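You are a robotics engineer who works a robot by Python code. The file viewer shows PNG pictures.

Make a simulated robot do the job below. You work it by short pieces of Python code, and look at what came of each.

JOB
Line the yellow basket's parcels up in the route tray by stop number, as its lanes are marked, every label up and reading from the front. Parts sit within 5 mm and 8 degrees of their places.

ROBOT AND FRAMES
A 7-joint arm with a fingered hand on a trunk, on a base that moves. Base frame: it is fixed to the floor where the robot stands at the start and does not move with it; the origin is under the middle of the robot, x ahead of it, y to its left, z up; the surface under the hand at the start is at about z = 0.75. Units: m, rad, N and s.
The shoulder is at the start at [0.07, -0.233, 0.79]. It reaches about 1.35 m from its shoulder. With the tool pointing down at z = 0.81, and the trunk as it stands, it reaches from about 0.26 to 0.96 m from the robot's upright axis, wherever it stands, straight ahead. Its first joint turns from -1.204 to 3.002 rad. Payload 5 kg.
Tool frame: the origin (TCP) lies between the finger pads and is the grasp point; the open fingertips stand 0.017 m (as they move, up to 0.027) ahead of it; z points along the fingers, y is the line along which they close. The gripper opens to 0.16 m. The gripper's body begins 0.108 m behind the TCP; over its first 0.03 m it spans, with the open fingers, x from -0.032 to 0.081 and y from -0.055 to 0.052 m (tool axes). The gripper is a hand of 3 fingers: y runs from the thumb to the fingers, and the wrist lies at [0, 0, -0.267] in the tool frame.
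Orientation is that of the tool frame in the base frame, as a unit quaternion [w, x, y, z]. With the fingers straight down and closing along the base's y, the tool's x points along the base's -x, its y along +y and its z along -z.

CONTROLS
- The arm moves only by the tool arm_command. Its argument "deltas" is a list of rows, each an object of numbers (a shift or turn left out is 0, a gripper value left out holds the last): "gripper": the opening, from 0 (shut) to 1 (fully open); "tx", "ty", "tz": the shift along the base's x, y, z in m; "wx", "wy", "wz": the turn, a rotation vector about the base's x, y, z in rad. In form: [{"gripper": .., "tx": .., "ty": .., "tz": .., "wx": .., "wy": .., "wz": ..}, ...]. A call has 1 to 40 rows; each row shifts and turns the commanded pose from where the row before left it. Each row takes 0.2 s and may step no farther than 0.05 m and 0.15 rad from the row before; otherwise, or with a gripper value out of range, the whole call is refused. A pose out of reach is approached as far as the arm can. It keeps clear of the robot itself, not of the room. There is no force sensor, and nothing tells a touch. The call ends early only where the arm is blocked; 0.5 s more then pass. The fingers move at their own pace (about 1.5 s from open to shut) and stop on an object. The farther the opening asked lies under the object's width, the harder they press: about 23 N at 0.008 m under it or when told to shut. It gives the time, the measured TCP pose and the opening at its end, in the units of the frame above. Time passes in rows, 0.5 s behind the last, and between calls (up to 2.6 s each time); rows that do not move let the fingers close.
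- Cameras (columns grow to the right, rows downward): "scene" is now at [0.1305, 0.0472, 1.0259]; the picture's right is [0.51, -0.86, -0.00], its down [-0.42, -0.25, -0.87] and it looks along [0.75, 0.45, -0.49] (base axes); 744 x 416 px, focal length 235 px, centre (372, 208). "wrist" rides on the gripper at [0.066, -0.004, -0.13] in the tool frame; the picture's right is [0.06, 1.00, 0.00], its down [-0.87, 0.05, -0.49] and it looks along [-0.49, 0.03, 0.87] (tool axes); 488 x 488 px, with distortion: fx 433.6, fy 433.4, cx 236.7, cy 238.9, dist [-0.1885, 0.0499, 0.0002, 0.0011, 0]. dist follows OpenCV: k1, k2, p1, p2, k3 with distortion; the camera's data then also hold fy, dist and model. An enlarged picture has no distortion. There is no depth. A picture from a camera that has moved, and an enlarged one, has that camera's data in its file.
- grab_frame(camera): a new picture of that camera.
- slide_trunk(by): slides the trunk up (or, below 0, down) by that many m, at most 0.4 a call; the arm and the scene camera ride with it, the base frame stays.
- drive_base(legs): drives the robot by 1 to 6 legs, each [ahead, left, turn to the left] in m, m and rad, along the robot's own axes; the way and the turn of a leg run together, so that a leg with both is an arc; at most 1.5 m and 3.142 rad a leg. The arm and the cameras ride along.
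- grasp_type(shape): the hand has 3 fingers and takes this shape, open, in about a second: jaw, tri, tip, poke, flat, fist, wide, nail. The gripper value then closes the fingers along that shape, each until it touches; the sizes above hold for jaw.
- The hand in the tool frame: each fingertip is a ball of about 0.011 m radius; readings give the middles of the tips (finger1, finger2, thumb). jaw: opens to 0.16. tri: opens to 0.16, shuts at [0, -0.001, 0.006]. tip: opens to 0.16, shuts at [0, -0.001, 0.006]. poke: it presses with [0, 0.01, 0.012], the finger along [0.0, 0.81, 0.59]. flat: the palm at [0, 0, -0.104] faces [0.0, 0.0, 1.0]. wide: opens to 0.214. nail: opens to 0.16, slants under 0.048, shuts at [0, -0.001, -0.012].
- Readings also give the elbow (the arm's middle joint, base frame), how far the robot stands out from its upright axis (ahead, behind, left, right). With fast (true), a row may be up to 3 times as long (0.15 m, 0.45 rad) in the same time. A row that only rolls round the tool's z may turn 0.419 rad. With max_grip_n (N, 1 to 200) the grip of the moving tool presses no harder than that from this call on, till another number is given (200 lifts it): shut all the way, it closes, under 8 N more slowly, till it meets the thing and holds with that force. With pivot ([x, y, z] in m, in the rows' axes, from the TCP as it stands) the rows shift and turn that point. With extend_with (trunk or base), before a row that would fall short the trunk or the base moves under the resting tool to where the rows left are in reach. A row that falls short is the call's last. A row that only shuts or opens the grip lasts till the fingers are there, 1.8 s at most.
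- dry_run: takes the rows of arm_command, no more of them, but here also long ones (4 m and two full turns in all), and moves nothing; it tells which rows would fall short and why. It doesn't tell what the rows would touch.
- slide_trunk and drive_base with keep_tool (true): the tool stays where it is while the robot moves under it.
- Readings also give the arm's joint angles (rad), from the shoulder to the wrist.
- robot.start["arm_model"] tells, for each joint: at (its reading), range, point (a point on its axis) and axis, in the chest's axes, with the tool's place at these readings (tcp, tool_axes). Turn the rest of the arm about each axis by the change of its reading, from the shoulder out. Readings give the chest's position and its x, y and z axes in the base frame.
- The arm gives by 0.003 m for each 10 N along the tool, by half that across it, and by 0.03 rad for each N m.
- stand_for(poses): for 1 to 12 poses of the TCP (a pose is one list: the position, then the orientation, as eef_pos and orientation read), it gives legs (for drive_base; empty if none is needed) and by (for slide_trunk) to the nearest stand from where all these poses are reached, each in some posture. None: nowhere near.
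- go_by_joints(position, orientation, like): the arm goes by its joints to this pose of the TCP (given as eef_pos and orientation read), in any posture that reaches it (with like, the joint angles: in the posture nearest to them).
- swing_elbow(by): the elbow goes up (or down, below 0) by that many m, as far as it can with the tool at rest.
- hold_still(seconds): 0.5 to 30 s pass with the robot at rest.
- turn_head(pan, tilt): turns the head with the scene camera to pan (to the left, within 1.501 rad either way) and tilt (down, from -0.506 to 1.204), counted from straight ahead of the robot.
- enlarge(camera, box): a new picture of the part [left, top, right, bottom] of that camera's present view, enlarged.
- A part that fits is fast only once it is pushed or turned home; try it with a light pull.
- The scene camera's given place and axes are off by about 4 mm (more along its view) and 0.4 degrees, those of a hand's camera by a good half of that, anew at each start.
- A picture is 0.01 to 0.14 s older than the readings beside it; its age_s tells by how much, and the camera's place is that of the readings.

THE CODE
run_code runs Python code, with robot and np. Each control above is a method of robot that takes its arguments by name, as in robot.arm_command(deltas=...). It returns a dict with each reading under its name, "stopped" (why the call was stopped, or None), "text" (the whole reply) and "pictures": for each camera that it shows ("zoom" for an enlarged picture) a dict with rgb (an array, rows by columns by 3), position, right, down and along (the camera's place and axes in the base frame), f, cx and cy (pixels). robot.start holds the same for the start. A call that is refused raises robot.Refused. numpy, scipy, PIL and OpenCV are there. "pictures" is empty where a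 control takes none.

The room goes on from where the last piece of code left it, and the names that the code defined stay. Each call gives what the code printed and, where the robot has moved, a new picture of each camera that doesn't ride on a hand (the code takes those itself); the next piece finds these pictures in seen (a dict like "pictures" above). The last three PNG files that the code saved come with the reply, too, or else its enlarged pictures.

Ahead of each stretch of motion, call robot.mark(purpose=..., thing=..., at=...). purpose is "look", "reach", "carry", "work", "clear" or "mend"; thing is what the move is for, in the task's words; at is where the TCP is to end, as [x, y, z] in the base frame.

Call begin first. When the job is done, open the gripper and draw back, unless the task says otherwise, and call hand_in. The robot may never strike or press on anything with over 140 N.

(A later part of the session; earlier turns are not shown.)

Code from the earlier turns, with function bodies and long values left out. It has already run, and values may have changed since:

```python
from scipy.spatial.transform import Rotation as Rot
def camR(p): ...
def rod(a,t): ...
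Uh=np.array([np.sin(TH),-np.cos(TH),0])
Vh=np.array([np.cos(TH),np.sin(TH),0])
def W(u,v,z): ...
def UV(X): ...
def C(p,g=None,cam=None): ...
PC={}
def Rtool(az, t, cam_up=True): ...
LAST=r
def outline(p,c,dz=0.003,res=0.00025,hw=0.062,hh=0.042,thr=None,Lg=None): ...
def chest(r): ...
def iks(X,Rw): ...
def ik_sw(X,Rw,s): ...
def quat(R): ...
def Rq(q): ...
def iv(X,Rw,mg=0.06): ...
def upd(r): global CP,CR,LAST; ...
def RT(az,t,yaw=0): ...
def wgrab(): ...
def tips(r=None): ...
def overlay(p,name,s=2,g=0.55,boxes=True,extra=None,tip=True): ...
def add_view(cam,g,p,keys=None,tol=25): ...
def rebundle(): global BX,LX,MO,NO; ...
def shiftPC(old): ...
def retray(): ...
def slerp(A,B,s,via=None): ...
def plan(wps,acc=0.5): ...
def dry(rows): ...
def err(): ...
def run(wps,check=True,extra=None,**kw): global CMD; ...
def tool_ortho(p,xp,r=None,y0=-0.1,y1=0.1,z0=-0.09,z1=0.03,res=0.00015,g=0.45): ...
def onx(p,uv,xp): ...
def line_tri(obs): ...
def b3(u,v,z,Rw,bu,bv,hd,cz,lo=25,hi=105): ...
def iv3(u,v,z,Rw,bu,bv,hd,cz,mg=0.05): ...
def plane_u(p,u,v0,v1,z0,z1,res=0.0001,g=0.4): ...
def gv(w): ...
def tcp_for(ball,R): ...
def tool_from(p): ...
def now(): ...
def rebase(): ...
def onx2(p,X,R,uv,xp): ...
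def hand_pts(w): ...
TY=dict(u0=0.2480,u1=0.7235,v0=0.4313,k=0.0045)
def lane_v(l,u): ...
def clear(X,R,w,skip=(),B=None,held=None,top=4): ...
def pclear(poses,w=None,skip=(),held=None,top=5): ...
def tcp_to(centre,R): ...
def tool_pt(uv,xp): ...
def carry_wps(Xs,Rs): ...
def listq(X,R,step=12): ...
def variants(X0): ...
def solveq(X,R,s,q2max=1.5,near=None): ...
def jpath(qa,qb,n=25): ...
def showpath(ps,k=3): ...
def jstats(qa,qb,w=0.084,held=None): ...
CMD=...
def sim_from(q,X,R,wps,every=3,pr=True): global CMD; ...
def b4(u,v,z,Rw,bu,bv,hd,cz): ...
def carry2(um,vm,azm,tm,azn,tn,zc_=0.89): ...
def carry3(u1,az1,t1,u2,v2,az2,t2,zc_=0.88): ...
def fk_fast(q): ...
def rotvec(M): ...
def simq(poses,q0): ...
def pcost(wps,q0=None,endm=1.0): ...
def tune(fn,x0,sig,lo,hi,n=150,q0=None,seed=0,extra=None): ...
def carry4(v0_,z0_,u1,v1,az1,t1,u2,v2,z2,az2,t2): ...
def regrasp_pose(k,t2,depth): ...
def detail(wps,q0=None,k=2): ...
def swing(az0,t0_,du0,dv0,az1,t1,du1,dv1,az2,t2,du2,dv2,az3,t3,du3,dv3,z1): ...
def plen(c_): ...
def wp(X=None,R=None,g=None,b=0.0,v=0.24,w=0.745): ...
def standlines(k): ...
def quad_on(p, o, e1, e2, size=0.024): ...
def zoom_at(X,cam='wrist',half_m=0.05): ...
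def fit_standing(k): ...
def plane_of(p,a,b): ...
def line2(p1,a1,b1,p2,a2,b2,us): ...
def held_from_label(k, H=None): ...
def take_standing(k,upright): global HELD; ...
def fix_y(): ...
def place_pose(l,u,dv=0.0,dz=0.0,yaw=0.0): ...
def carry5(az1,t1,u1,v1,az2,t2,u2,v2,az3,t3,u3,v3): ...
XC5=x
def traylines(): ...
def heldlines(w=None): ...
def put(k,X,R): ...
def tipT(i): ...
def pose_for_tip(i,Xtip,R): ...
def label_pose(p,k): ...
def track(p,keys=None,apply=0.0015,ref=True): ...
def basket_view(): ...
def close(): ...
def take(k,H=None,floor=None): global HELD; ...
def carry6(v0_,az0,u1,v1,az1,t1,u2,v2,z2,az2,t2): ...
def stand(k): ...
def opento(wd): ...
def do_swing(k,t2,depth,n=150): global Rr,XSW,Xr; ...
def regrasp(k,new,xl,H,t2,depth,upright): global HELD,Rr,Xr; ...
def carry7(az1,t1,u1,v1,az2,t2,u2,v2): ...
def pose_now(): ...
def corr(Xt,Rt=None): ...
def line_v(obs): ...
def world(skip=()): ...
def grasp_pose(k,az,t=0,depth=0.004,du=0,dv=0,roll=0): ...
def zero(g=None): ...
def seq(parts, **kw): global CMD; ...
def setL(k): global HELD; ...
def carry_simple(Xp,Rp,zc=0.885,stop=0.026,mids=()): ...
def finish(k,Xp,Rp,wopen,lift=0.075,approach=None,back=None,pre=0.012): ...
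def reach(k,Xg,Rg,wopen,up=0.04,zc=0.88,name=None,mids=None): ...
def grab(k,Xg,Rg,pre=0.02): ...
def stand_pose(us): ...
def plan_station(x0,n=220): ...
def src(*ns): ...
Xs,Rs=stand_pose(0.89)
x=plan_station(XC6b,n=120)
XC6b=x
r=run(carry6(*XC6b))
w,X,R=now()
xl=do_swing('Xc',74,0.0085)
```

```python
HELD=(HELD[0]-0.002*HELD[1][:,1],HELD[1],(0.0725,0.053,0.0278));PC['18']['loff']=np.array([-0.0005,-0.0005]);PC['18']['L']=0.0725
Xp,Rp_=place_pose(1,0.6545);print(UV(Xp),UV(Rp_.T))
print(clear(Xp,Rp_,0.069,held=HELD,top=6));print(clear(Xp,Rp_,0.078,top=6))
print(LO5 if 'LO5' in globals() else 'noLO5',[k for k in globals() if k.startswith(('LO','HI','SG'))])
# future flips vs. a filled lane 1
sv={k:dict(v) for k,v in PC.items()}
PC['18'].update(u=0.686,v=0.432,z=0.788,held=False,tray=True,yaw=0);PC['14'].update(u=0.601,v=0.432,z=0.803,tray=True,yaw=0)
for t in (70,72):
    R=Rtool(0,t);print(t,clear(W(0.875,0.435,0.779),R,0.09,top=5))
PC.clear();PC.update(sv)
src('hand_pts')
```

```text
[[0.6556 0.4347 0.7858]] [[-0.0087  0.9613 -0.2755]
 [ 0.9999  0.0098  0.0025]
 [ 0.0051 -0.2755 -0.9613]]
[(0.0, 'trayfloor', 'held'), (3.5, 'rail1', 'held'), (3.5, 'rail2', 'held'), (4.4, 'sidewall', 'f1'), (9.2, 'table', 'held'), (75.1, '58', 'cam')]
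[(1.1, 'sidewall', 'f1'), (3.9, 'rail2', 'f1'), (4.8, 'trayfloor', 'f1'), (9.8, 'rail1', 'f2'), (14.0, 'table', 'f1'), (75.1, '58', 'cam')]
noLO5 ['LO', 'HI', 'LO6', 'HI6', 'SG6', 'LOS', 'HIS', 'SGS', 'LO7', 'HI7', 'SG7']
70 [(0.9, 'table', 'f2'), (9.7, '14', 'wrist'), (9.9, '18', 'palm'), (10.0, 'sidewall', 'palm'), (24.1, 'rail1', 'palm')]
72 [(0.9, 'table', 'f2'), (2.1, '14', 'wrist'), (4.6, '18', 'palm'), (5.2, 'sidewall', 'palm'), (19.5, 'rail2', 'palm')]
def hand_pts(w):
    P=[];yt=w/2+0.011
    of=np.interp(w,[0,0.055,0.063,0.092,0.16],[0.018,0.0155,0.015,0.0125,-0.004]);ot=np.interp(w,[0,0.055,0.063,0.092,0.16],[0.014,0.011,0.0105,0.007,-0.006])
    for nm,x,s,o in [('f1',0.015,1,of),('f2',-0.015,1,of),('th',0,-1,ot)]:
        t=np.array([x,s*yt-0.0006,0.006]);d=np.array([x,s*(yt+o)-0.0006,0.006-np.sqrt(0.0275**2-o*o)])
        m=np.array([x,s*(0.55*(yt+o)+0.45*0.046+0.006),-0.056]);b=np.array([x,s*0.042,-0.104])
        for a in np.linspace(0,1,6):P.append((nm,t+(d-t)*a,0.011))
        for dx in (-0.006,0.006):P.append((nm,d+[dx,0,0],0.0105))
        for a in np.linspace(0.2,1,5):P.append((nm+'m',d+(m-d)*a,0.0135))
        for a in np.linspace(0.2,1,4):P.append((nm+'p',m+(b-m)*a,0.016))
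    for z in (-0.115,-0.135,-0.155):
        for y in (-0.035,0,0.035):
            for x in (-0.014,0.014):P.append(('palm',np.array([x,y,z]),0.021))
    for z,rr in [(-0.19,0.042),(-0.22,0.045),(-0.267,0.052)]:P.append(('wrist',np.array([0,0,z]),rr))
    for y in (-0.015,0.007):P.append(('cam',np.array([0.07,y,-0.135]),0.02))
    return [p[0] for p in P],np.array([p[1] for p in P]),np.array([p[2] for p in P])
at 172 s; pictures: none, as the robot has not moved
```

```python
LO5=np.array([-170,0,0.74,0.42,-130,-10,0.66,0.42,-40,-15,0.6,0.42]);HI5=np.array([-100,50,0.88,0.53,-60,30,0.85,0.56,30,15,0.8,0.56]);SG5=np.array([8,5,.02,.02,8,5,.02,.02,8,4,.02,.02])
Xp,Rp_=place_pose(1,0.6535)
x0=XC5.copy();x0[7]=0.47;x0[11]=0.47;x0[3]=0.46;x0[6]=0.78;x0[10]=0.71
x,b=tune(carry5,x0,SG5,LO5,HI5,n=200,extra=lambda c_:plen(c_)+(1 if c_[1]>40 else 0));print(np.round(x,3),b[:5])
rows,poses=plan(carry5(*x));print(dry(rows),pclear(poses[3:],w=LAST['grip_width'],held=HELD));detail(carry5(*x),k=4)
```

```text
[-122.735    8.092    0.767    0.428 -115.302    6.691    0.746    0.427   13.646   -2.03     0.729    0.432] (np.float64(5.338674571652716), 40, np.float64(0.19736544248508303), np.float64(0.00024176443456312637), array([ 0.6591,  1.4467, -1.4418,  1.9494, -1.0923, -0.1958, -2.4579]))
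None [(20.9, 'rail1', 'held', 36), (20.9, 'rail2', 'held', 36), (23.6, 'sidewall', 'f1', 36), (32.0, 'trayfloor', 'held', 36), (41.2, 'table', 'held', 36)]
0 [0.9  0.43 0.79] [-0.96  0.   -0.28] [ 0.19  1.15 -1.47  0.53 -0.44  1.87  1.48] 20 0.000
4 [0.87 0.43 0.84] [-0.85 -0.13 -0.5 ] [ 0.4   1.46 -1.61  1.08 -0.49  1.39  1.33] 24 0.000
8 [0.82 0.43 0.86] [-0.5  -0.22 -0.84] [ 0.68  1.65 -1.65  1.57 -0.74  0.62  1.06] 40 0.000
12 [0.76 0.43 0.87] [-0.07 -0.11 -0.99] [ 0.7   1.71 -1.56  1.98 -0.8  -0.1   0.99] 47 0.000
16 [0.74 0.43 0.87] [-0.03 -0.09 -1.  ] [ 0.69  1.7  -1.54  2.04 -0.82 -0.19  0.45] 48 0.000
20 [0.74 0.43 0.87] [-0.01 -0.06 -1.  ] [ 0.67  1.71 -1.53  2.06 -0.79 -0.23 -0.14] 48 0.000
24 [0.73 0.43 0.87] [-0.02 -0.03 -1.  ] [ 0.65  1.71 -1.53  2.08 -0.74 -0.25 -0.73] 47 0.000
28 [0.72 0.43 0.87] [-0.04 -0.01 -1.  ] [ 0.62  1.71 -1.52  2.08 -0.7  -0.25 -1.33] 46 0.000
32 [0.69 0.43 0.86] [-0.06 -0.14 -0.99] [ 0.64  1.63 -1.46  2.04 -0.87 -0.17 -1.85] 52 0.000
36 [0.66 0.43 0.85] [-0.02 -0.25 -0.97] [ 0.67  1.51 -1.43  2.   -1.08 -0.17 -2.33] 59 0.000
39 [0.65 0.43 0.82] [ 0.01 -0.28 -0.96] [ 0.66  1.45 -1.44  1.95 -1.09 -0.2  -2.46] 59 0.000
at 172 s; pictures: scene
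```

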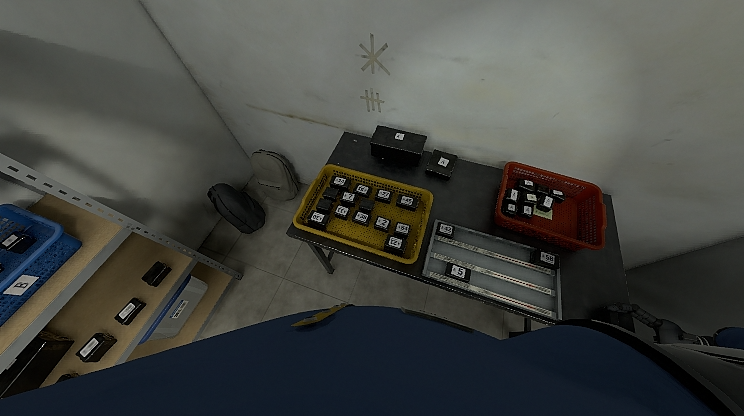

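```python
XC5b=x
robot.mark(purpose='carry',thing='parcel 18',at=Xp.tolist())
r=run(carry5(*x));print(r['grip_width'])
w,X,R=now();held_from_label('18');overlay(C(w,cam='w'),'a.png',tip=False,extra=heldlines(w)+traylines())
```

```text
stop None | uvz [0.6549 0.4355 0.8165] w 0.0685 q [ 0.529  1.44  -1.3    1.943 -1.11  -0.202 -2.468] sw 61 t 181.0
    joints allow a turn about the tool's z of : [5.411, -0.524]
   err mm [ 0.3  0.8 -1.3] mrad [-4.  -1.2  2.5]
0.0685
   settled err mm [-0.1 -0.5 -1.2] mrad [-2.2 -1.1  0.1]
label vs model: mm [-2.7  7.4  7.4] deg [ 1.8 -5.8  4.8] res 4.87
at 181 s; pictures: scene, a.png
```

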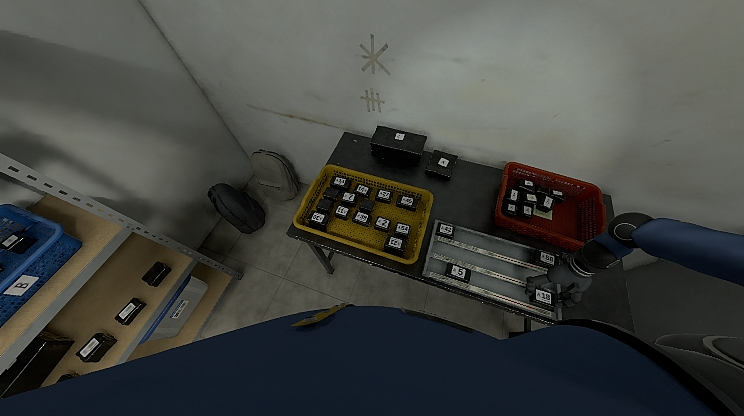

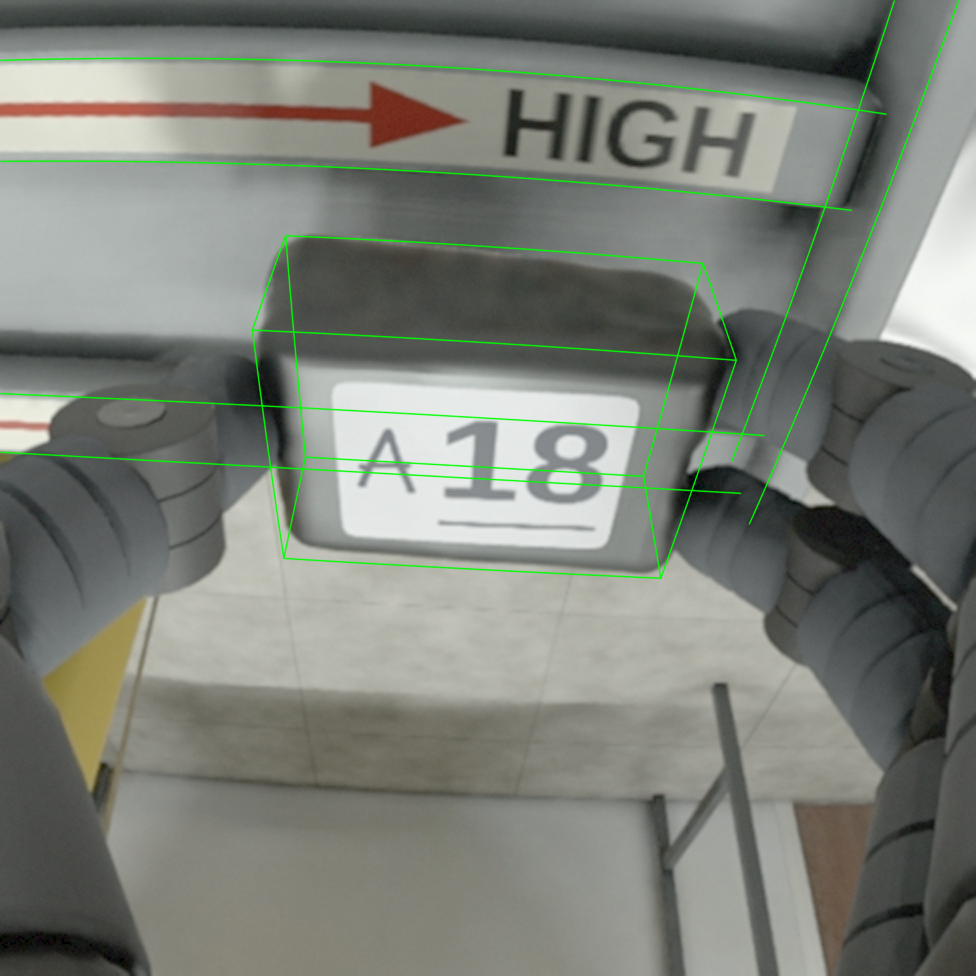

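```python
def lower(k,Xp,Rp,wopen,pre=0.012):
    Xp2,Rp2=corr(Xp,Rp)
    r=seq([[wp(Xp2+[0,0,pre],Rp2,v=0.06,b=0.002),wp(Xp2,v=0.035)]]);w,X,R=pose_now();put(k,X,R)
    opento(wopen);print(LAST['fingertips'],UV(tips()))
def push_wps(k,uc,roll,zt=None,i=2,lift=0.07,back=0.004):
    # push parcel k along its lane with tip i till its middle is at uc; the other side of the hand is rolled up first
    c=PC[k];w,X,R=pose_now();d=X-CMD[0];T0=CMD[0]+CMD[1]@tipT(i);t0=UV(T0+d)[0];s=np.sign(uc-c['u'])
    R2=rod(Vh,-s*np.radians(roll))@CMD[1];zt=zt or t0[2]
    ut=uc-s*(c['L']/2+0.011);T1=W(t0[0],t0[1],zt)-d;T2=W(ut,t0[1]+TY['k']*(ut-t0[0]),zt)-d
    P=lambda T:pose_for_tip(i,T,R2)
    return [wp(P(T1),R2,v=0.08,w=0.5,b=0.002),wp(P(T2-s*0.006*Uh),v=0.05),wp(P(T2),v=0.025,b=-1),wp(P(T2-s*back*Uh+[0,0,0.012]),v=0.06,b=0.004),wp(P(T2-s*back*Uh+[0,0,lift]),v=0.18)],d
lower('18',Xp,Rp_,0.078)
wps,d=push_wps('18',0.7225-0.0015-0.03625,12,zt=0.780)
rows,poses=plan(wps)
for X,R,g in poses:print(UV(X+d)[0],clear(X+d,R,LAST['grip_width'],skip=('18',),top=2))
print(pcost(wps)[:5])
```

```text
corr mm [0.  0.3 1.2]
stop None | uvz [0.6553 0.4345 0.7863] w 0.0685 q [ 0.506  1.403 -1.312  1.892 -1.075 -0.215 -2.494] sw 60 t 182.1
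    joints allow a turn about the tool's z of : [5.411, -0.524]
   err mm [ 0.8 -0.4 -0.7] mrad [-8.7 -1.8  1.4]
[[0.015, 0.0453, 0.0063], [-0.0151, 0.0438, 0.0058], [0.0, -0.0472, 0.0043]]
18 put at [0.6535 0.4324 0.7748] yaw 0.3
stop None | uvz [0.6553 0.4344 0.786 ] w 0.0772 q [ 0.504  1.403 -1.312  1.892 -1.073 -0.216 -2.494] sw 59 t 183.3
    joints allow a turn about the tool's z of : [5.411, -0.524]
[[0.0149, 0.048, 0.0063], [-0.0151, 0.0494, 0.0055], [0.0, -0.0512, 0.0048]] [[0.7033 0.4474 0.776 ]
 [0.7049 0.4188 0.7851]
 [0.6042 0.4325 0.7812]]
[0.6542 0.4349 0.7878] [(4.6, 'sidewall', 'f1'), (5.1, 'rail2', 'f1')]
[0.6533 0.4349 0.7917] [(8.4, 'trayfloor', 'th'), (9.5, 'sidewall', 'f1')]
[0.653  0.4349 0.7946] [(7.5, 'trayfloor', 'th'), (12.5, 'sidewall', 'f1')]
[0.6613 0.4349 0.7952] [(6.6, 'sidewall', 'f1'), (7.9, 'trayfloor', 'th')]
[0.6708 0.435  0.7952] [(2.5, 'sidewall', 'f1'), (7.9, 'trayfloor', 'th')]
[0.68   0.435  0.7952] [(2.3, 'sidewall', 'f1'), (7.9, 'trayfloor', 'th')]
[0.6848 0.435  0.7952] [(2.3, 'sidewall', 'f1'), (7.9, 'trayfloor', 'th')]
[0.6859 0.435  0.7973] [(4.5, 'sidewall', 'f1'), (10.0, 'trayfloor', 'th')]
[0.6828 0.435  0.8081] [(15.2, 'sidewall', 'f1'), (20.8, 'trayfloor', 'th')]
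[0.6826 0.435  0.8298] [(36.9, 'sidewall', 'f1'), (39.7, 'rail2', 'th')]
[0.6826 0.435  0.8563] [(63.0, 'rail2', 'th'), (63.4, 'sidewall', 'f1')]
[0.6826 0.435  0.8652] [(71.4, 'rail2', 'th'), (72.1, 'rail1', 'th')]
(np.float64(1.2195123529795), 12, np.float64(0.09828459440375648), np.float64(0.00019297460777961038), array([ 0.5942,  1.4366, -1.2819,  2.0214, -1.3511, -0.3391, -2.2733]))
at 183 s; pictures: scene
```

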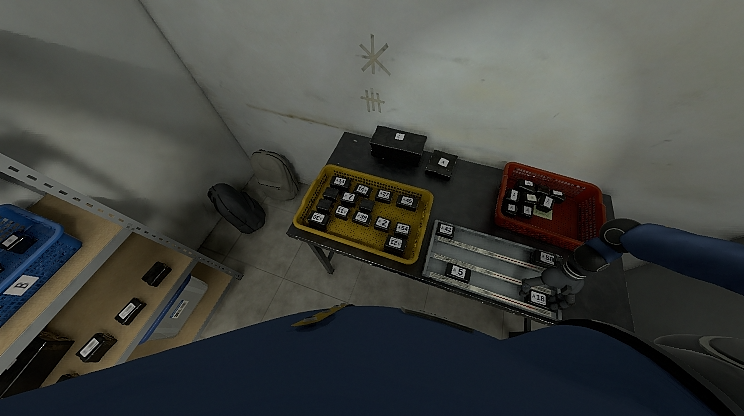

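```python
wps,d=push_wps('18',0.7225-0.0015-0.03625,14,zt=0.781)
rows,poses=plan(wps[:3])
print([clear(X+d,R,LAST['grip_width'],top=2) for X,R,g in poses[:4]]);print(pclear([(X+d,R,g) for X,R,g in poses],skip=('18',),w=LAST['grip_width']))
robot.mark(purpose='work',thing='parcel 18, slide it to the high end of its lane',at=wps[2]['X'].tolist())
wps[2]['b']=0
seq([wps[:3]]);w,X,R=now();print(UV(X+R@tipT(2)))
PC['18']['u']=UV(X+R@tipT(2))[0][0]+0.011+0.03625
overlay(C(w,cam='w'),'b.png',extra=traylines(),tip=True)
robot.mark(purpose='clear',thing='parcel 18',at=wps[-1]['X'].tolist())
seq([wps[3:]])
def after(k):
    w,X,R=now();c=PC[k];track(zoom_at(W(c['u'],c['v'],c['z'])),[k],apply=0);overlay(C(w,cam='w'),'a.png',extra=traylines(),tip=False)
    print(k,'u %.4f..%.4f dv %.1f yaw %.1f'%(c['u']-c['L']/2,c['u']+c['L']/2,1000*(c['v']-lane_v(int(k)//20+1,c['u'])),np.degrees(c['yaw'])))
after('18')
```

```text
[[(2.0, '18', 'th'), (4.7, 'sidewall', 'f1')], [(2.1, '18', 'th'), (9.0, 'trayfloor', 'th')], [(1.8, '18', 'th'), (8.9, 'trayfloor', 'th')], [(-3.1, '18', 'th'), (8.9, 'trayfloor', 'th')]]
[(4.7, 'sidewall', 'f1', 0), (5.2, 'rail2', 'f1', 0), (8.6, 'trayfloor', 'f1', 0), (12.3, 'rail1', 'f2', 0), (17.8, 'table', 'f1', 0)]
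stop None | uvz [0.6849 0.4346 0.7974] w 0.0784 q [ 0.592  1.354 -1.367  1.918 -1.293 -0.405 -2.295] sw 63 t 185.2
    joints allow a turn about the tool's z of : [5.236, -0.698]
   err mm [-1.1 -0.5 -1.2] mrad [-3.7 -1.8  3.9]
[[0.0149, 0.0507, 0.0061], [-0.0151, 0.0494, 0.0055], [0.0002, -0.0514, 0.0054]]
   settled err mm [-1.2 -0.6 -1.2] mrad [-3.  -1.3  1.7]
[[0.6363 0.4326 0.7798]]
stop None | uvz [0.6815 0.4355 0.8681] w 0.0779 q [ 0.639  1.422 -1.316  2.037 -1.396 -0.361 -2.225] sw 67 t 186.6
    joints allow a turn about the tool's z of : [5.236, -0.698]
   err mm [-0.5  0.4 -0.5] mrad [ 0.9 -1.8  2.5]
[[0.0149, 0.0507, 0.0061], [-0.0151, 0.0494, 0.0055], [0.0, -0.0507, 0.0053]]
   settled err mm [-0.9 -0.3 -1.6] mrad [-0.6 -0.8  3.3]
18 u 0.6473..0.7198 dv 0.2 yaw 0.3
at 187 s; pictures: scene, b.png, a.png
```

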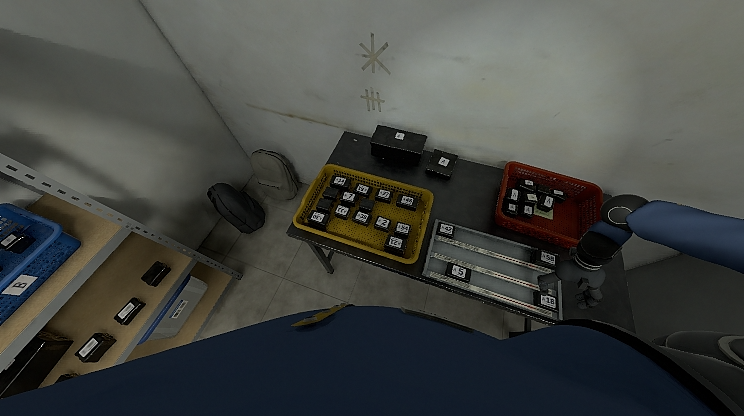

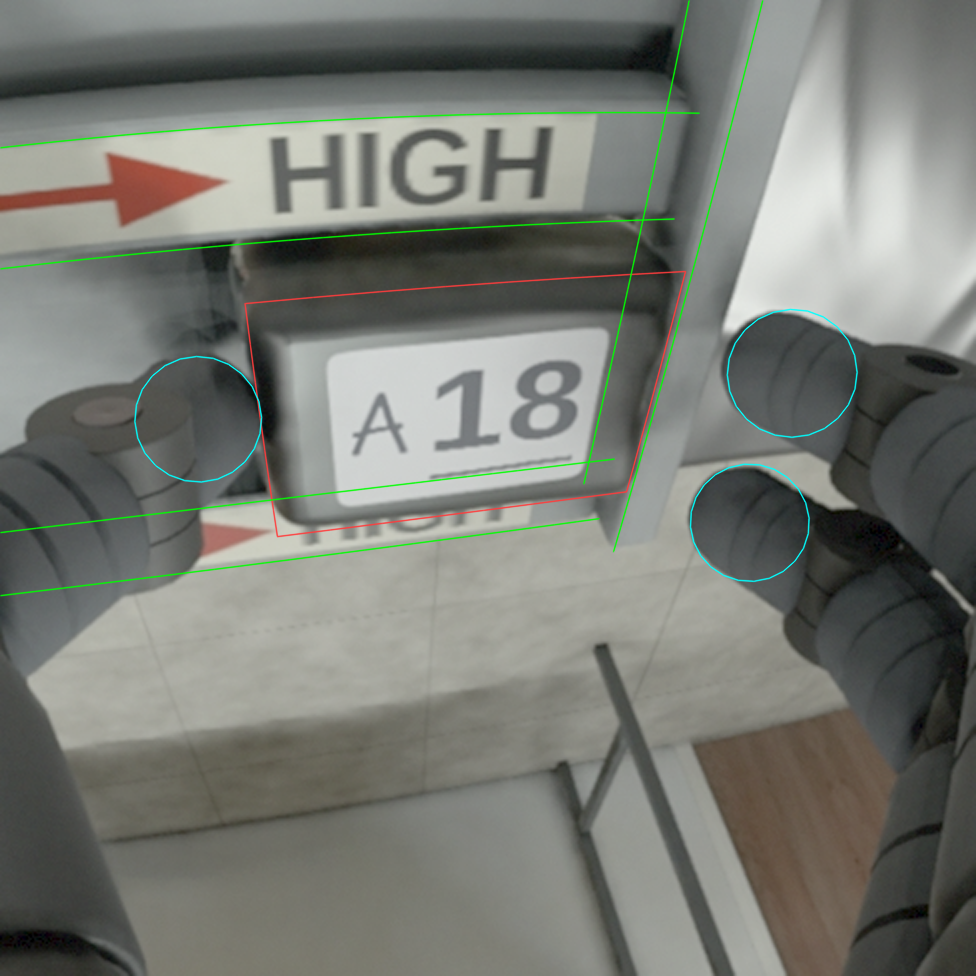

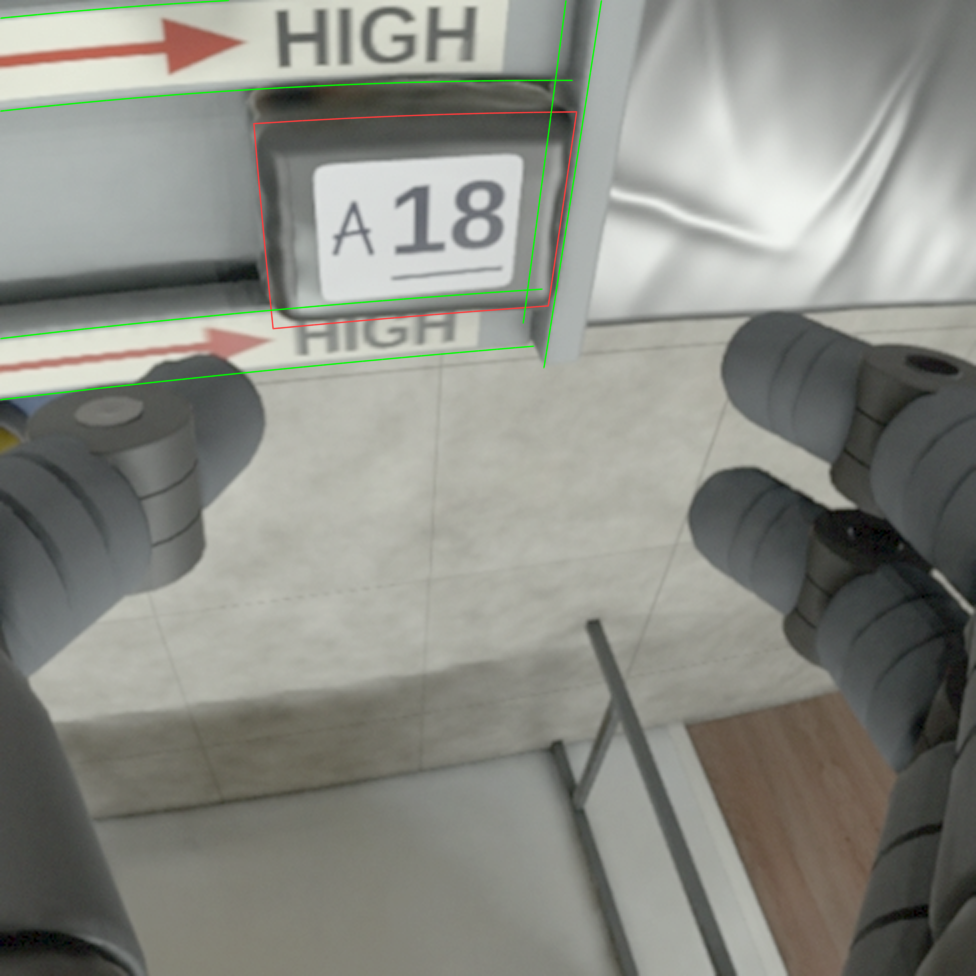

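```python
p=basket_view();track(p,apply=None);overlay(p,'b.png',s=2,tip=False)
for k,c in PC.items():
    if not c.get('tray'):print(k,np.round([c['u'],c['v'],c['z'],c['L'],np.degrees(c['yaw'])],4),'loff' in c)
Xg,Rg=grasp_pose('2',0,0,depth=0.008);print(clear(Xg,Rg,0.068,top=5))
```

```text
common [2.1 0.4] {'14': ([0.1, -0.1], np.float64(0.3)), '51': ([0.0, -0.1], np.float64(0.3)), '27': ([0.1, -0.1], np.float64(0.2)), '45': ([-0.0, -0.0], np.float64(0.2)), '7': ([0.0, 0.0], np.float64(0.0)), '42': ([-1.8, -0.6], np.float64(0.2)), '11': ([-0.0, 0.0], np.float64(0.3)), '38': ([0.0, 0.1], np.float64(0.1)), '2': ([-0.0, 0.1], np.float64(0.1)), '54': ([0.0, 0.1], np.float64(0.2)), '30': ([-0.1, -0.0], np.float64(-0.0)), '21': ([-0.0, 0.0], np.float64(0.0))}
14 [-0.241   0.6737  0.7949  0.096   3.47  ] True
51 [-0.126   0.6737  0.7811  0.082  -2.0462] True
27 [-0.0197  0.6745  0.7889  0.076   1.2781] True
45 [0.0918 0.6756 0.791  0.094  0.5191] True
7 [-0.1669  0.6038  0.7989  0.074   2.4826] True
11 [-0.1702  0.5318  0.787   0.06   -0.4773] True
38 [-0.0763  0.5322  0.7848  0.078  -1.7895] True
2 [ 0.0213  0.5332  0.791   0.066  -1.7841] True
54 [0.1091 0.5335 0.7948 0.062  1.5406] True
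30 [-0.2521  0.4617  0.8009  0.09   -1.2707] True
21 [ 0.1009  0.4628  0.7968  0.082  -0.2432] True
Xa [-0.2575  0.6034  0.7923  0.068   1.7014] False
Xb [-0.0786  0.6045  0.7818  0.062   1.4324] False
Xd [-0.2579  0.5335  0.7973  0.064   2.6088] False
[(6.8, '2', 'th'), (11.2, '21', 'f1'), (17.5, 'bfloor', 'f1'), (21.0, 'table', 'f1'), (34.7, '38', 'f2')]
at 187 s; pictures: b.png
```

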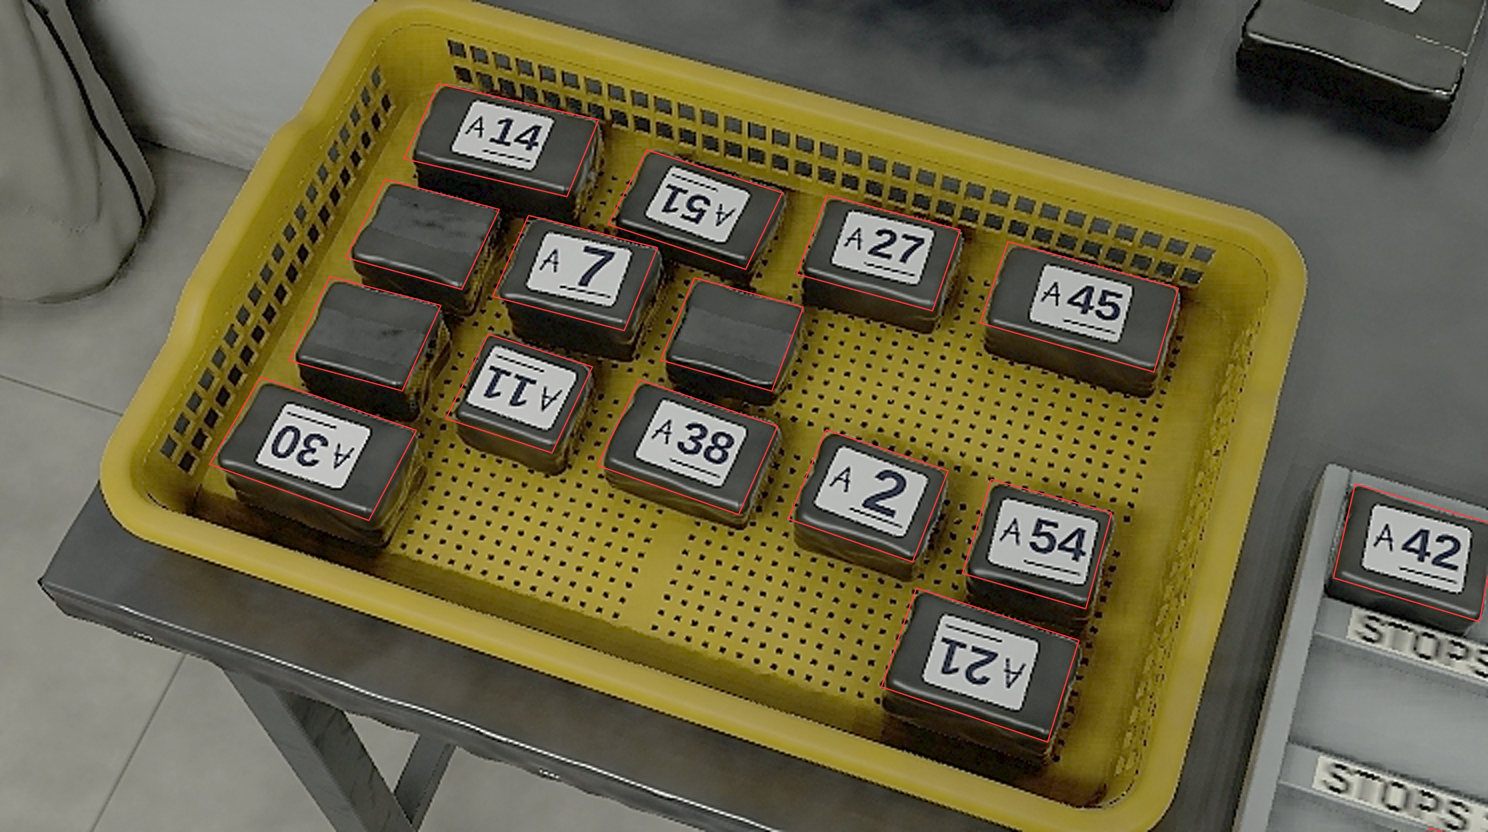

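```python
def grabx(k,Xg,Rg,pre=0.02):
    global HELD
    Xg2,Rg2=corr(Xg,Rg);r=seq([[wp(Xg2+[0,0,pre],Rg2,v=0.08,b=0.003),wp(Xg2,v=0.05)],'rest',0])
    w=take(k);HELD=(HELD[0],HELD[1],(HELD[2][0],0.053,HELD[2][2]))
    x=held_from_label(k);print('loff',PC[k]['loff'],np.degrees(PC[k]['lskew']))
    overlay(C(w,cam='w'),'a.png',tip=False,extra=heldlines(w));return x
o=reach('2',Xg,Rg,0.069,up=0.045,zc=0.875)
```

```text
(np.float64(3.690561391970192), 18, np.float64(0.18300368485983576), np.float64(0.00016945705707612906), array([ 1.076 ,  0.3853, -1.6428,  1.7909, -1.4177, -0.5047,  0.1116])) [(29.0, '21', 'f1', 17), (30.3, '2', 'th', 17), (31.2, 'hR', 'th', 11), (42.9, 'rimR', 'th', 11), (47.1, '54', 'f1', 17)]
stop None | uvz [0.0203 0.5333 0.8334] w 0.0687 q [ 1.276  0.351 -1.922  1.826 -1.196 -0.379  0.173] sw 82 t 190.5
    joints allow a turn about the tool's z of : [2.793, -3.316]
   err mm [-1.   0.9 -0.6] mrad [-6.3 -0.4  5. ]
[[0.0342 0.4876 0.8279]
 [0.0047 0.4886 0.8276]
 [0.022  0.5787 0.8285]]
   settled err mm [ 0.  -0.9 -1.3] mrad [-6.1  1.3  3.1]
common [ 0. -0.] {'2': ([1.5, -0.4], np.float64(0.0))}
at 191 s; pictures: scene, a.png
```

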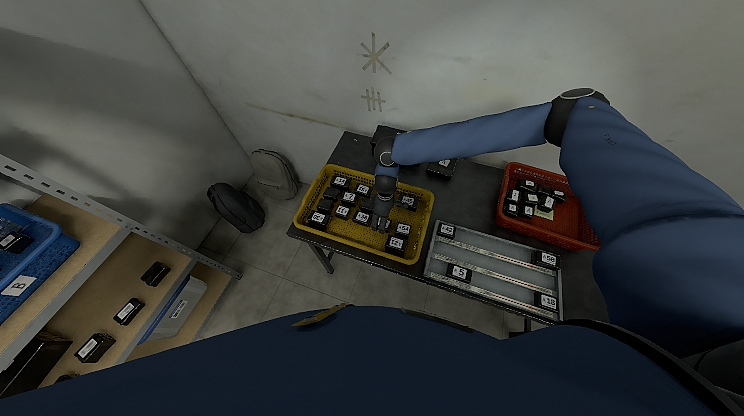

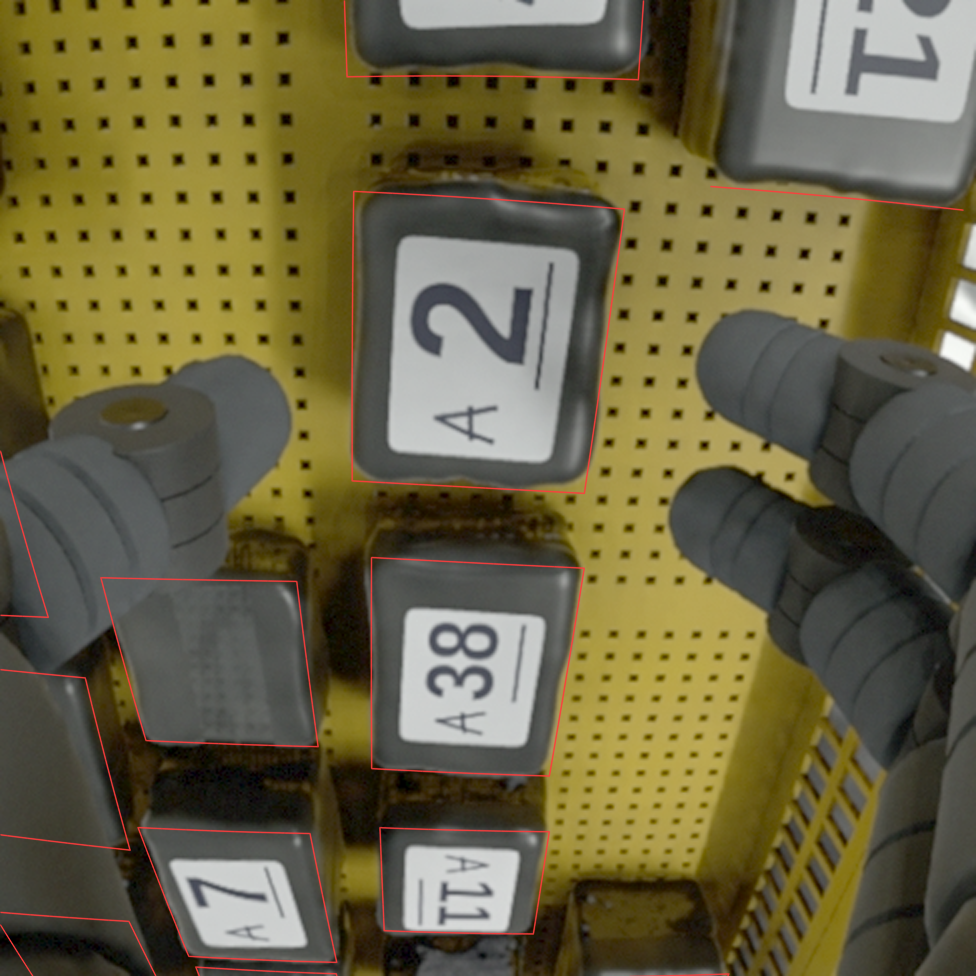

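```python
PC['2']['u']+=0.0014;PC['2']['v']-=0.0003
Xg,Rg=grasp_pose('2',0,0,depth=0.008)
x=grabx('2',Xg,Rg);print(LAST['grip_width'],HELD)
```

```text
corr mm [0.2 0.6 1.2]
stop None | uvz [0.0213 0.5339 0.7905] w 0.0496 q [ 1.234  0.342 -1.953  1.766 -1.134 -0.41   0.117] sw 81 t 193.4
    joints allow a turn about the tool's z of : [2.967, -3.316]
   err mm [-1.6  1.2  0.4] mrad [-5.8  5.2  6.9]
[[0.0147, 0.0357, 0.006], [-0.0155, 0.0363, 0.0065], [-0.0002, -0.0357, 0.0047]]
held [0.0006 0.0002 0.018 ]
label vs model: mm [-2.5  0.3 -1. ] deg [-0.1  1.5 -1.3] res 0.26
loff [-0.0011  0.0003] -1.2977579719675367
0.0496 (array([0.0006, 0.0002, 0.018 ]), array([[ 1.    ,  0.0017, -0.004 ],
       [ 0.0017, -1.    ,  0.0005],
       [-0.004 , -0.0005, -1.    ]]), (0.066, 0.053, np.float64(0.038452063755024524)))
at 193 s; pictures: scene, a.png
```

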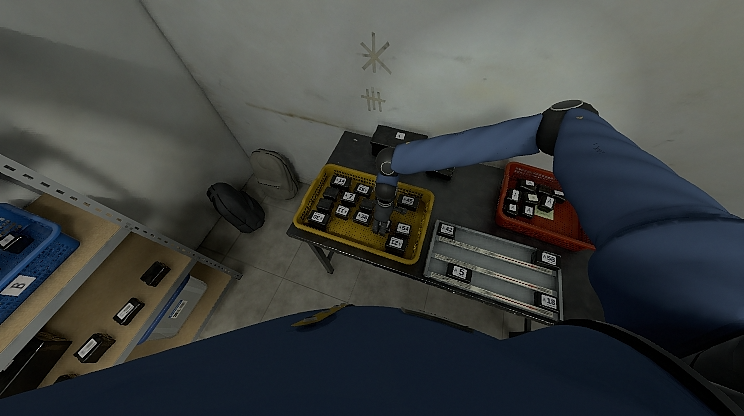

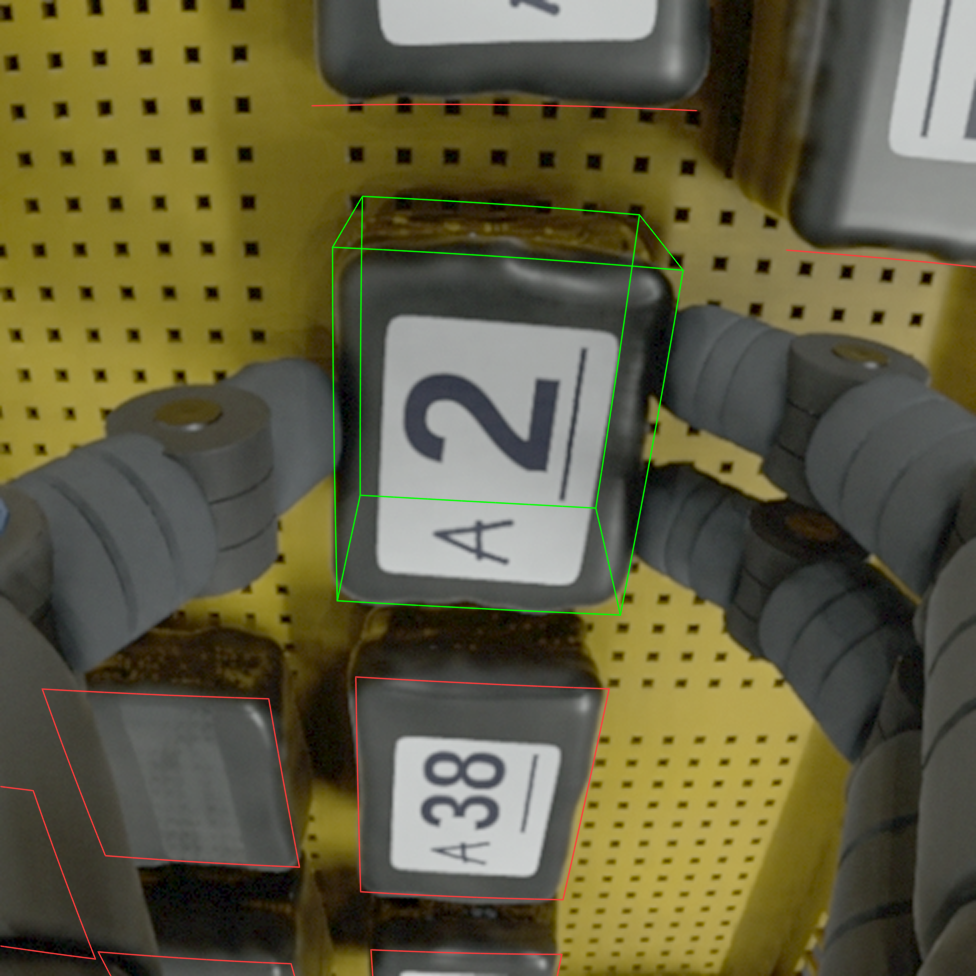

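```python
def adj(dx=0,dy=0,dz=0):
    global HELD
    HELD=(HELD[0]+HELD[1]@np.array([dx,dy,dz]),HELD[1],HELD[2])
def go(k,wps,X=None):
    b=pcost(wps);cl=pclear(plan(wps)[1][3:],w=LAST['grip_width'],held=HELD);print(b[:5],cl);assert cl[0][0]>2 and b[3]<0.002 and b[2]<0.45
    robot.mark(purpose='carry',thing='parcel '+k,at=Xp.tolist())
    r=run(wps);w,X,R=now();held_from_label(k);overlay(C(w,cam='w'),'a.png',tip=False,extra=heldlines(w)+traylines())
    print('held centre',UV(X+R@HELD[0])[0]);return w
adj(dx=-0.001)
Xp,Rp_=place_pose(1,0.2835);print(clear(Xp,Rp_,0.06,held=HELD,top=7))
w=go('2',carry_simple(Xp,Rp_,zc=0.88,stop=0.035))
p=zoom_at(W(0.29,0.43,0.80),'scene',0.08);overlay(p,'b.png',s=2,tip=False,extra=heldlines(w)+traylines())
```

```text
[(0.0, 'trayfloor', 'held'), (2.2, 'sidewall', 'held'), (2.6, '5', 'held'), (3.5, 'rail1', 'held'), (3.5, 'rail2', 'held'), (9.2, 'table', 'held'), (49.4, 'rimR', 'held')]
(np.float64(1.2186458176716233), 12, np.float64(0.09339130705311871), np.float64(0.00028674071907611306), array([ 1.2185,  0.8208, -2.06  ,  2.2327, -1.0775, -0.6388, -0.0019])) [(7.6, '5', 'held', 8), (13.3, 'sidewall', 'held', 8), (19.2, 'hR', 'held', 3), (23.8, 'rail1', 'held', 8), (23.8, 'rail2', 'held', 8)]
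stop None | uvz [0.2815 0.4302 0.8328] w 0.0496 q [ 1.211  0.819 -2.049  2.225 -1.077 -0.628 -0.014] sw 71 t 196.3
    joints allow a turn about the tool's z of : [2.967, -2.967]
   err mm [-2.5 -0.4  0.4] mrad [-9.8  4.6  5.3]
   settled err mm [ 0.5 -2.8 -0.1] mrad [-9.5  5.   3. ]
Traceback (most recent call last):
  File "code101", line 7, in go
    r=run(wps);w,X,R=now();held_from_label(k);overlay(C(w,cam='w'),'a.png',tip=False,extra=heldlines(w)+traylines())
                           ~~~~~~~~~~~~~~~^^^
  File "code63", line 13, in held_from_label
    p=C(w,cam='w');q=quad_on(p,o,e1,e2)
  File "code14", line 4, in C
    return adj(p,MO[cam],NO.get(g) if g else None)
  File "code101", line 3, in adj
    HELD=(HELD[0]+HELD[1]@np.array([dx,dy,dz]),HELD[1],HELD[2])
                          ~~~~~~~~^^^^^^^^^^^^
ValueError: setting an array element with a sequence. The requested array has an inhomogeneous shape after 1 dimensions. The detected shape was (3,) + inhomogeneous part.
at 196 s; pictures: scene
```

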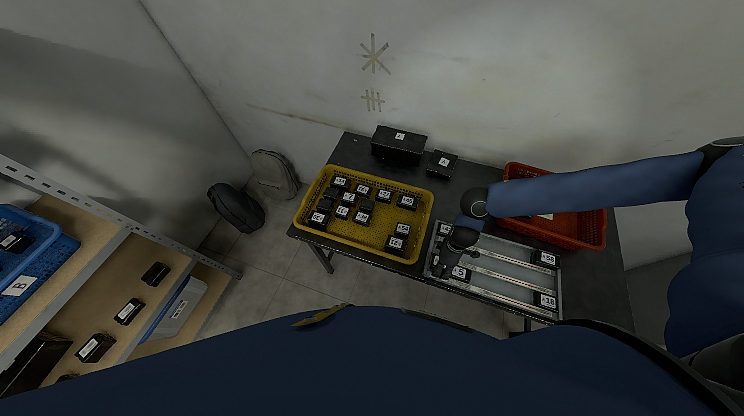

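```python
import linecache,re
def adj(p,m,n=None):
    q=dict(p);R=camR(p);pos=np.array(p['position'])+R@m[:3];R=R@Rot.from_rotvec(m[3:]).as_matrix()
    if n is not None:
        pos=pos+n[:3];R=Rot.from_rotvec(n[3:]).as_matrix()@R
    q['position']=pos;q['right'],q['down'],q['along']=R.T;return q
def shift_held(dx=0,dy=0,dz=0):
    global HELD
    HELD=(HELD[0]+HELD[1]@np.array([dx,dy,dz]),HELD[1],HELD[2])
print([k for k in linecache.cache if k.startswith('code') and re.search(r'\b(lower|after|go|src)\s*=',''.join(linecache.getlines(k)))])
w,X,R=now();held_from_label('2');overlay(C(w,cam='w'),'a.png',tip=False,extra=heldlines(w)+traylines())
print('held centre',UV(X+R@HELD[0])[0])
p=zoom_at(W(0.29,0.43,0.80),'scene',0.08);overlay(p,'b.png',s=2,tip=False,extra=heldlines(w)+traylines())
```

```text
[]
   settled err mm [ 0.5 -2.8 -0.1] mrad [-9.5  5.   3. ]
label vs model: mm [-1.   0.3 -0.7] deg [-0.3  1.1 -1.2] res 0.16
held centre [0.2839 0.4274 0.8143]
at 196 s; pictures: a.png, b.png
```

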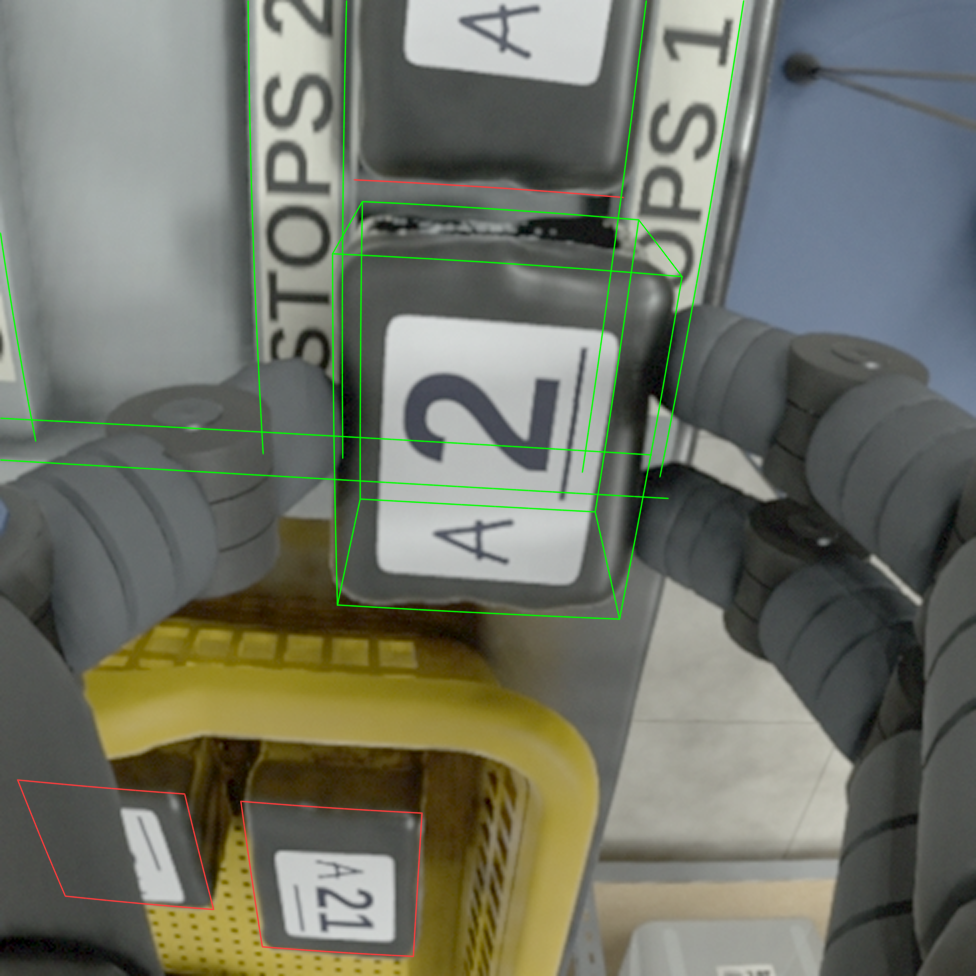

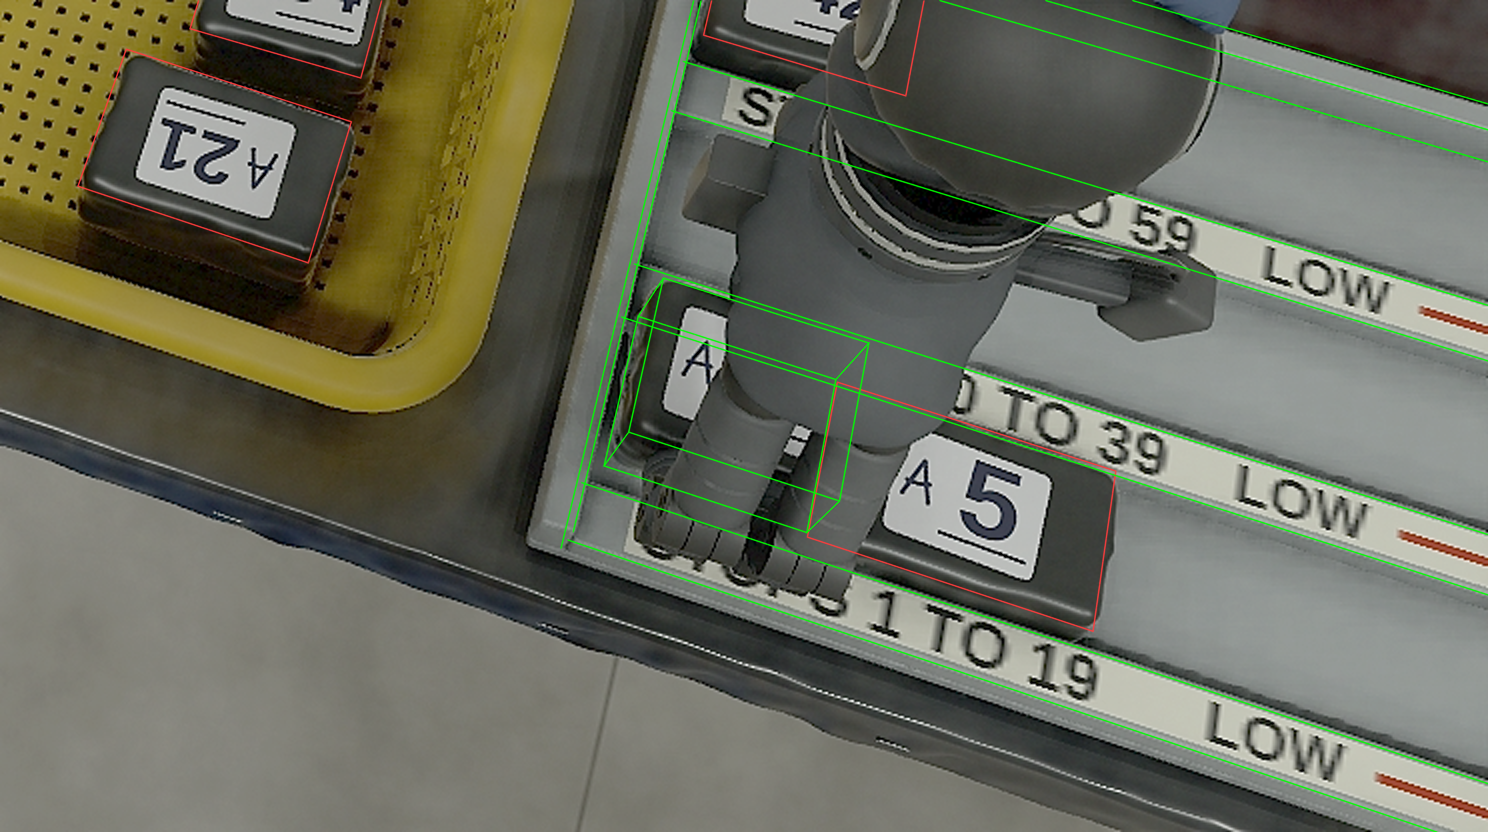

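```python
Xp,Rp_=place_pose(1,0.2826)
finish('2',Xp,Rp_,0.062,lift=0.075,approach=0.0013*Uh)
p=zoom_at(W(0.33,0.43,0.79),'scene',0.08);print(track(p,['2','5'],apply=None))
```

```text
corr mm [0.1 2.3 0. ]
stop None | uvz [0.2807 0.4326 0.7958] w 0.0496 q [ 1.171  0.799 -2.066  2.162 -1.019 -0.656 -0.07 ] sw 70 t 197.5
    joints allow a turn about the tool's z of : [3.142, -2.967]
   err mm [-2.5 -0.3 -1.6] mrad [-7.8  8.   8.9]
[[0.0147, 0.0357, 0.006], [-0.0155, 0.0363, 0.0065], [-0.0002, -0.0357, 0.0047]]
2 put at [0.2817 0.4322 0.7784] yaw 0.5
stop None | uvz [0.2833 0.4331 0.8718] w 0.0615 q [ 1.278  0.82  -2.046  2.295 -1.152 -0.607  0.089] sw 72 t 200.0
    joints allow a turn about the tool's z of : [2.967, -3.142]
   err mm [ 0.1  0.2 -0.6] mrad [-2.5  5.9  0. ]
[[0.0151, 0.0408, 0.0063], [-0.0145, 0.0414, 0.0056], [-0.0004, -0.0431, 0.0045]]
   settled err mm [-0.3 -0.4 -0.8] mrad [-3.9  3.9 -2.2]
common [0. 0.] {'2': ([0.5, 0.1], np.float64(-0.0))}
  moved 2
2 u 0.2492..0.3152 dv 1.9 yaw 0.5
{}
at 200 s; pictures: scene, a.png
```

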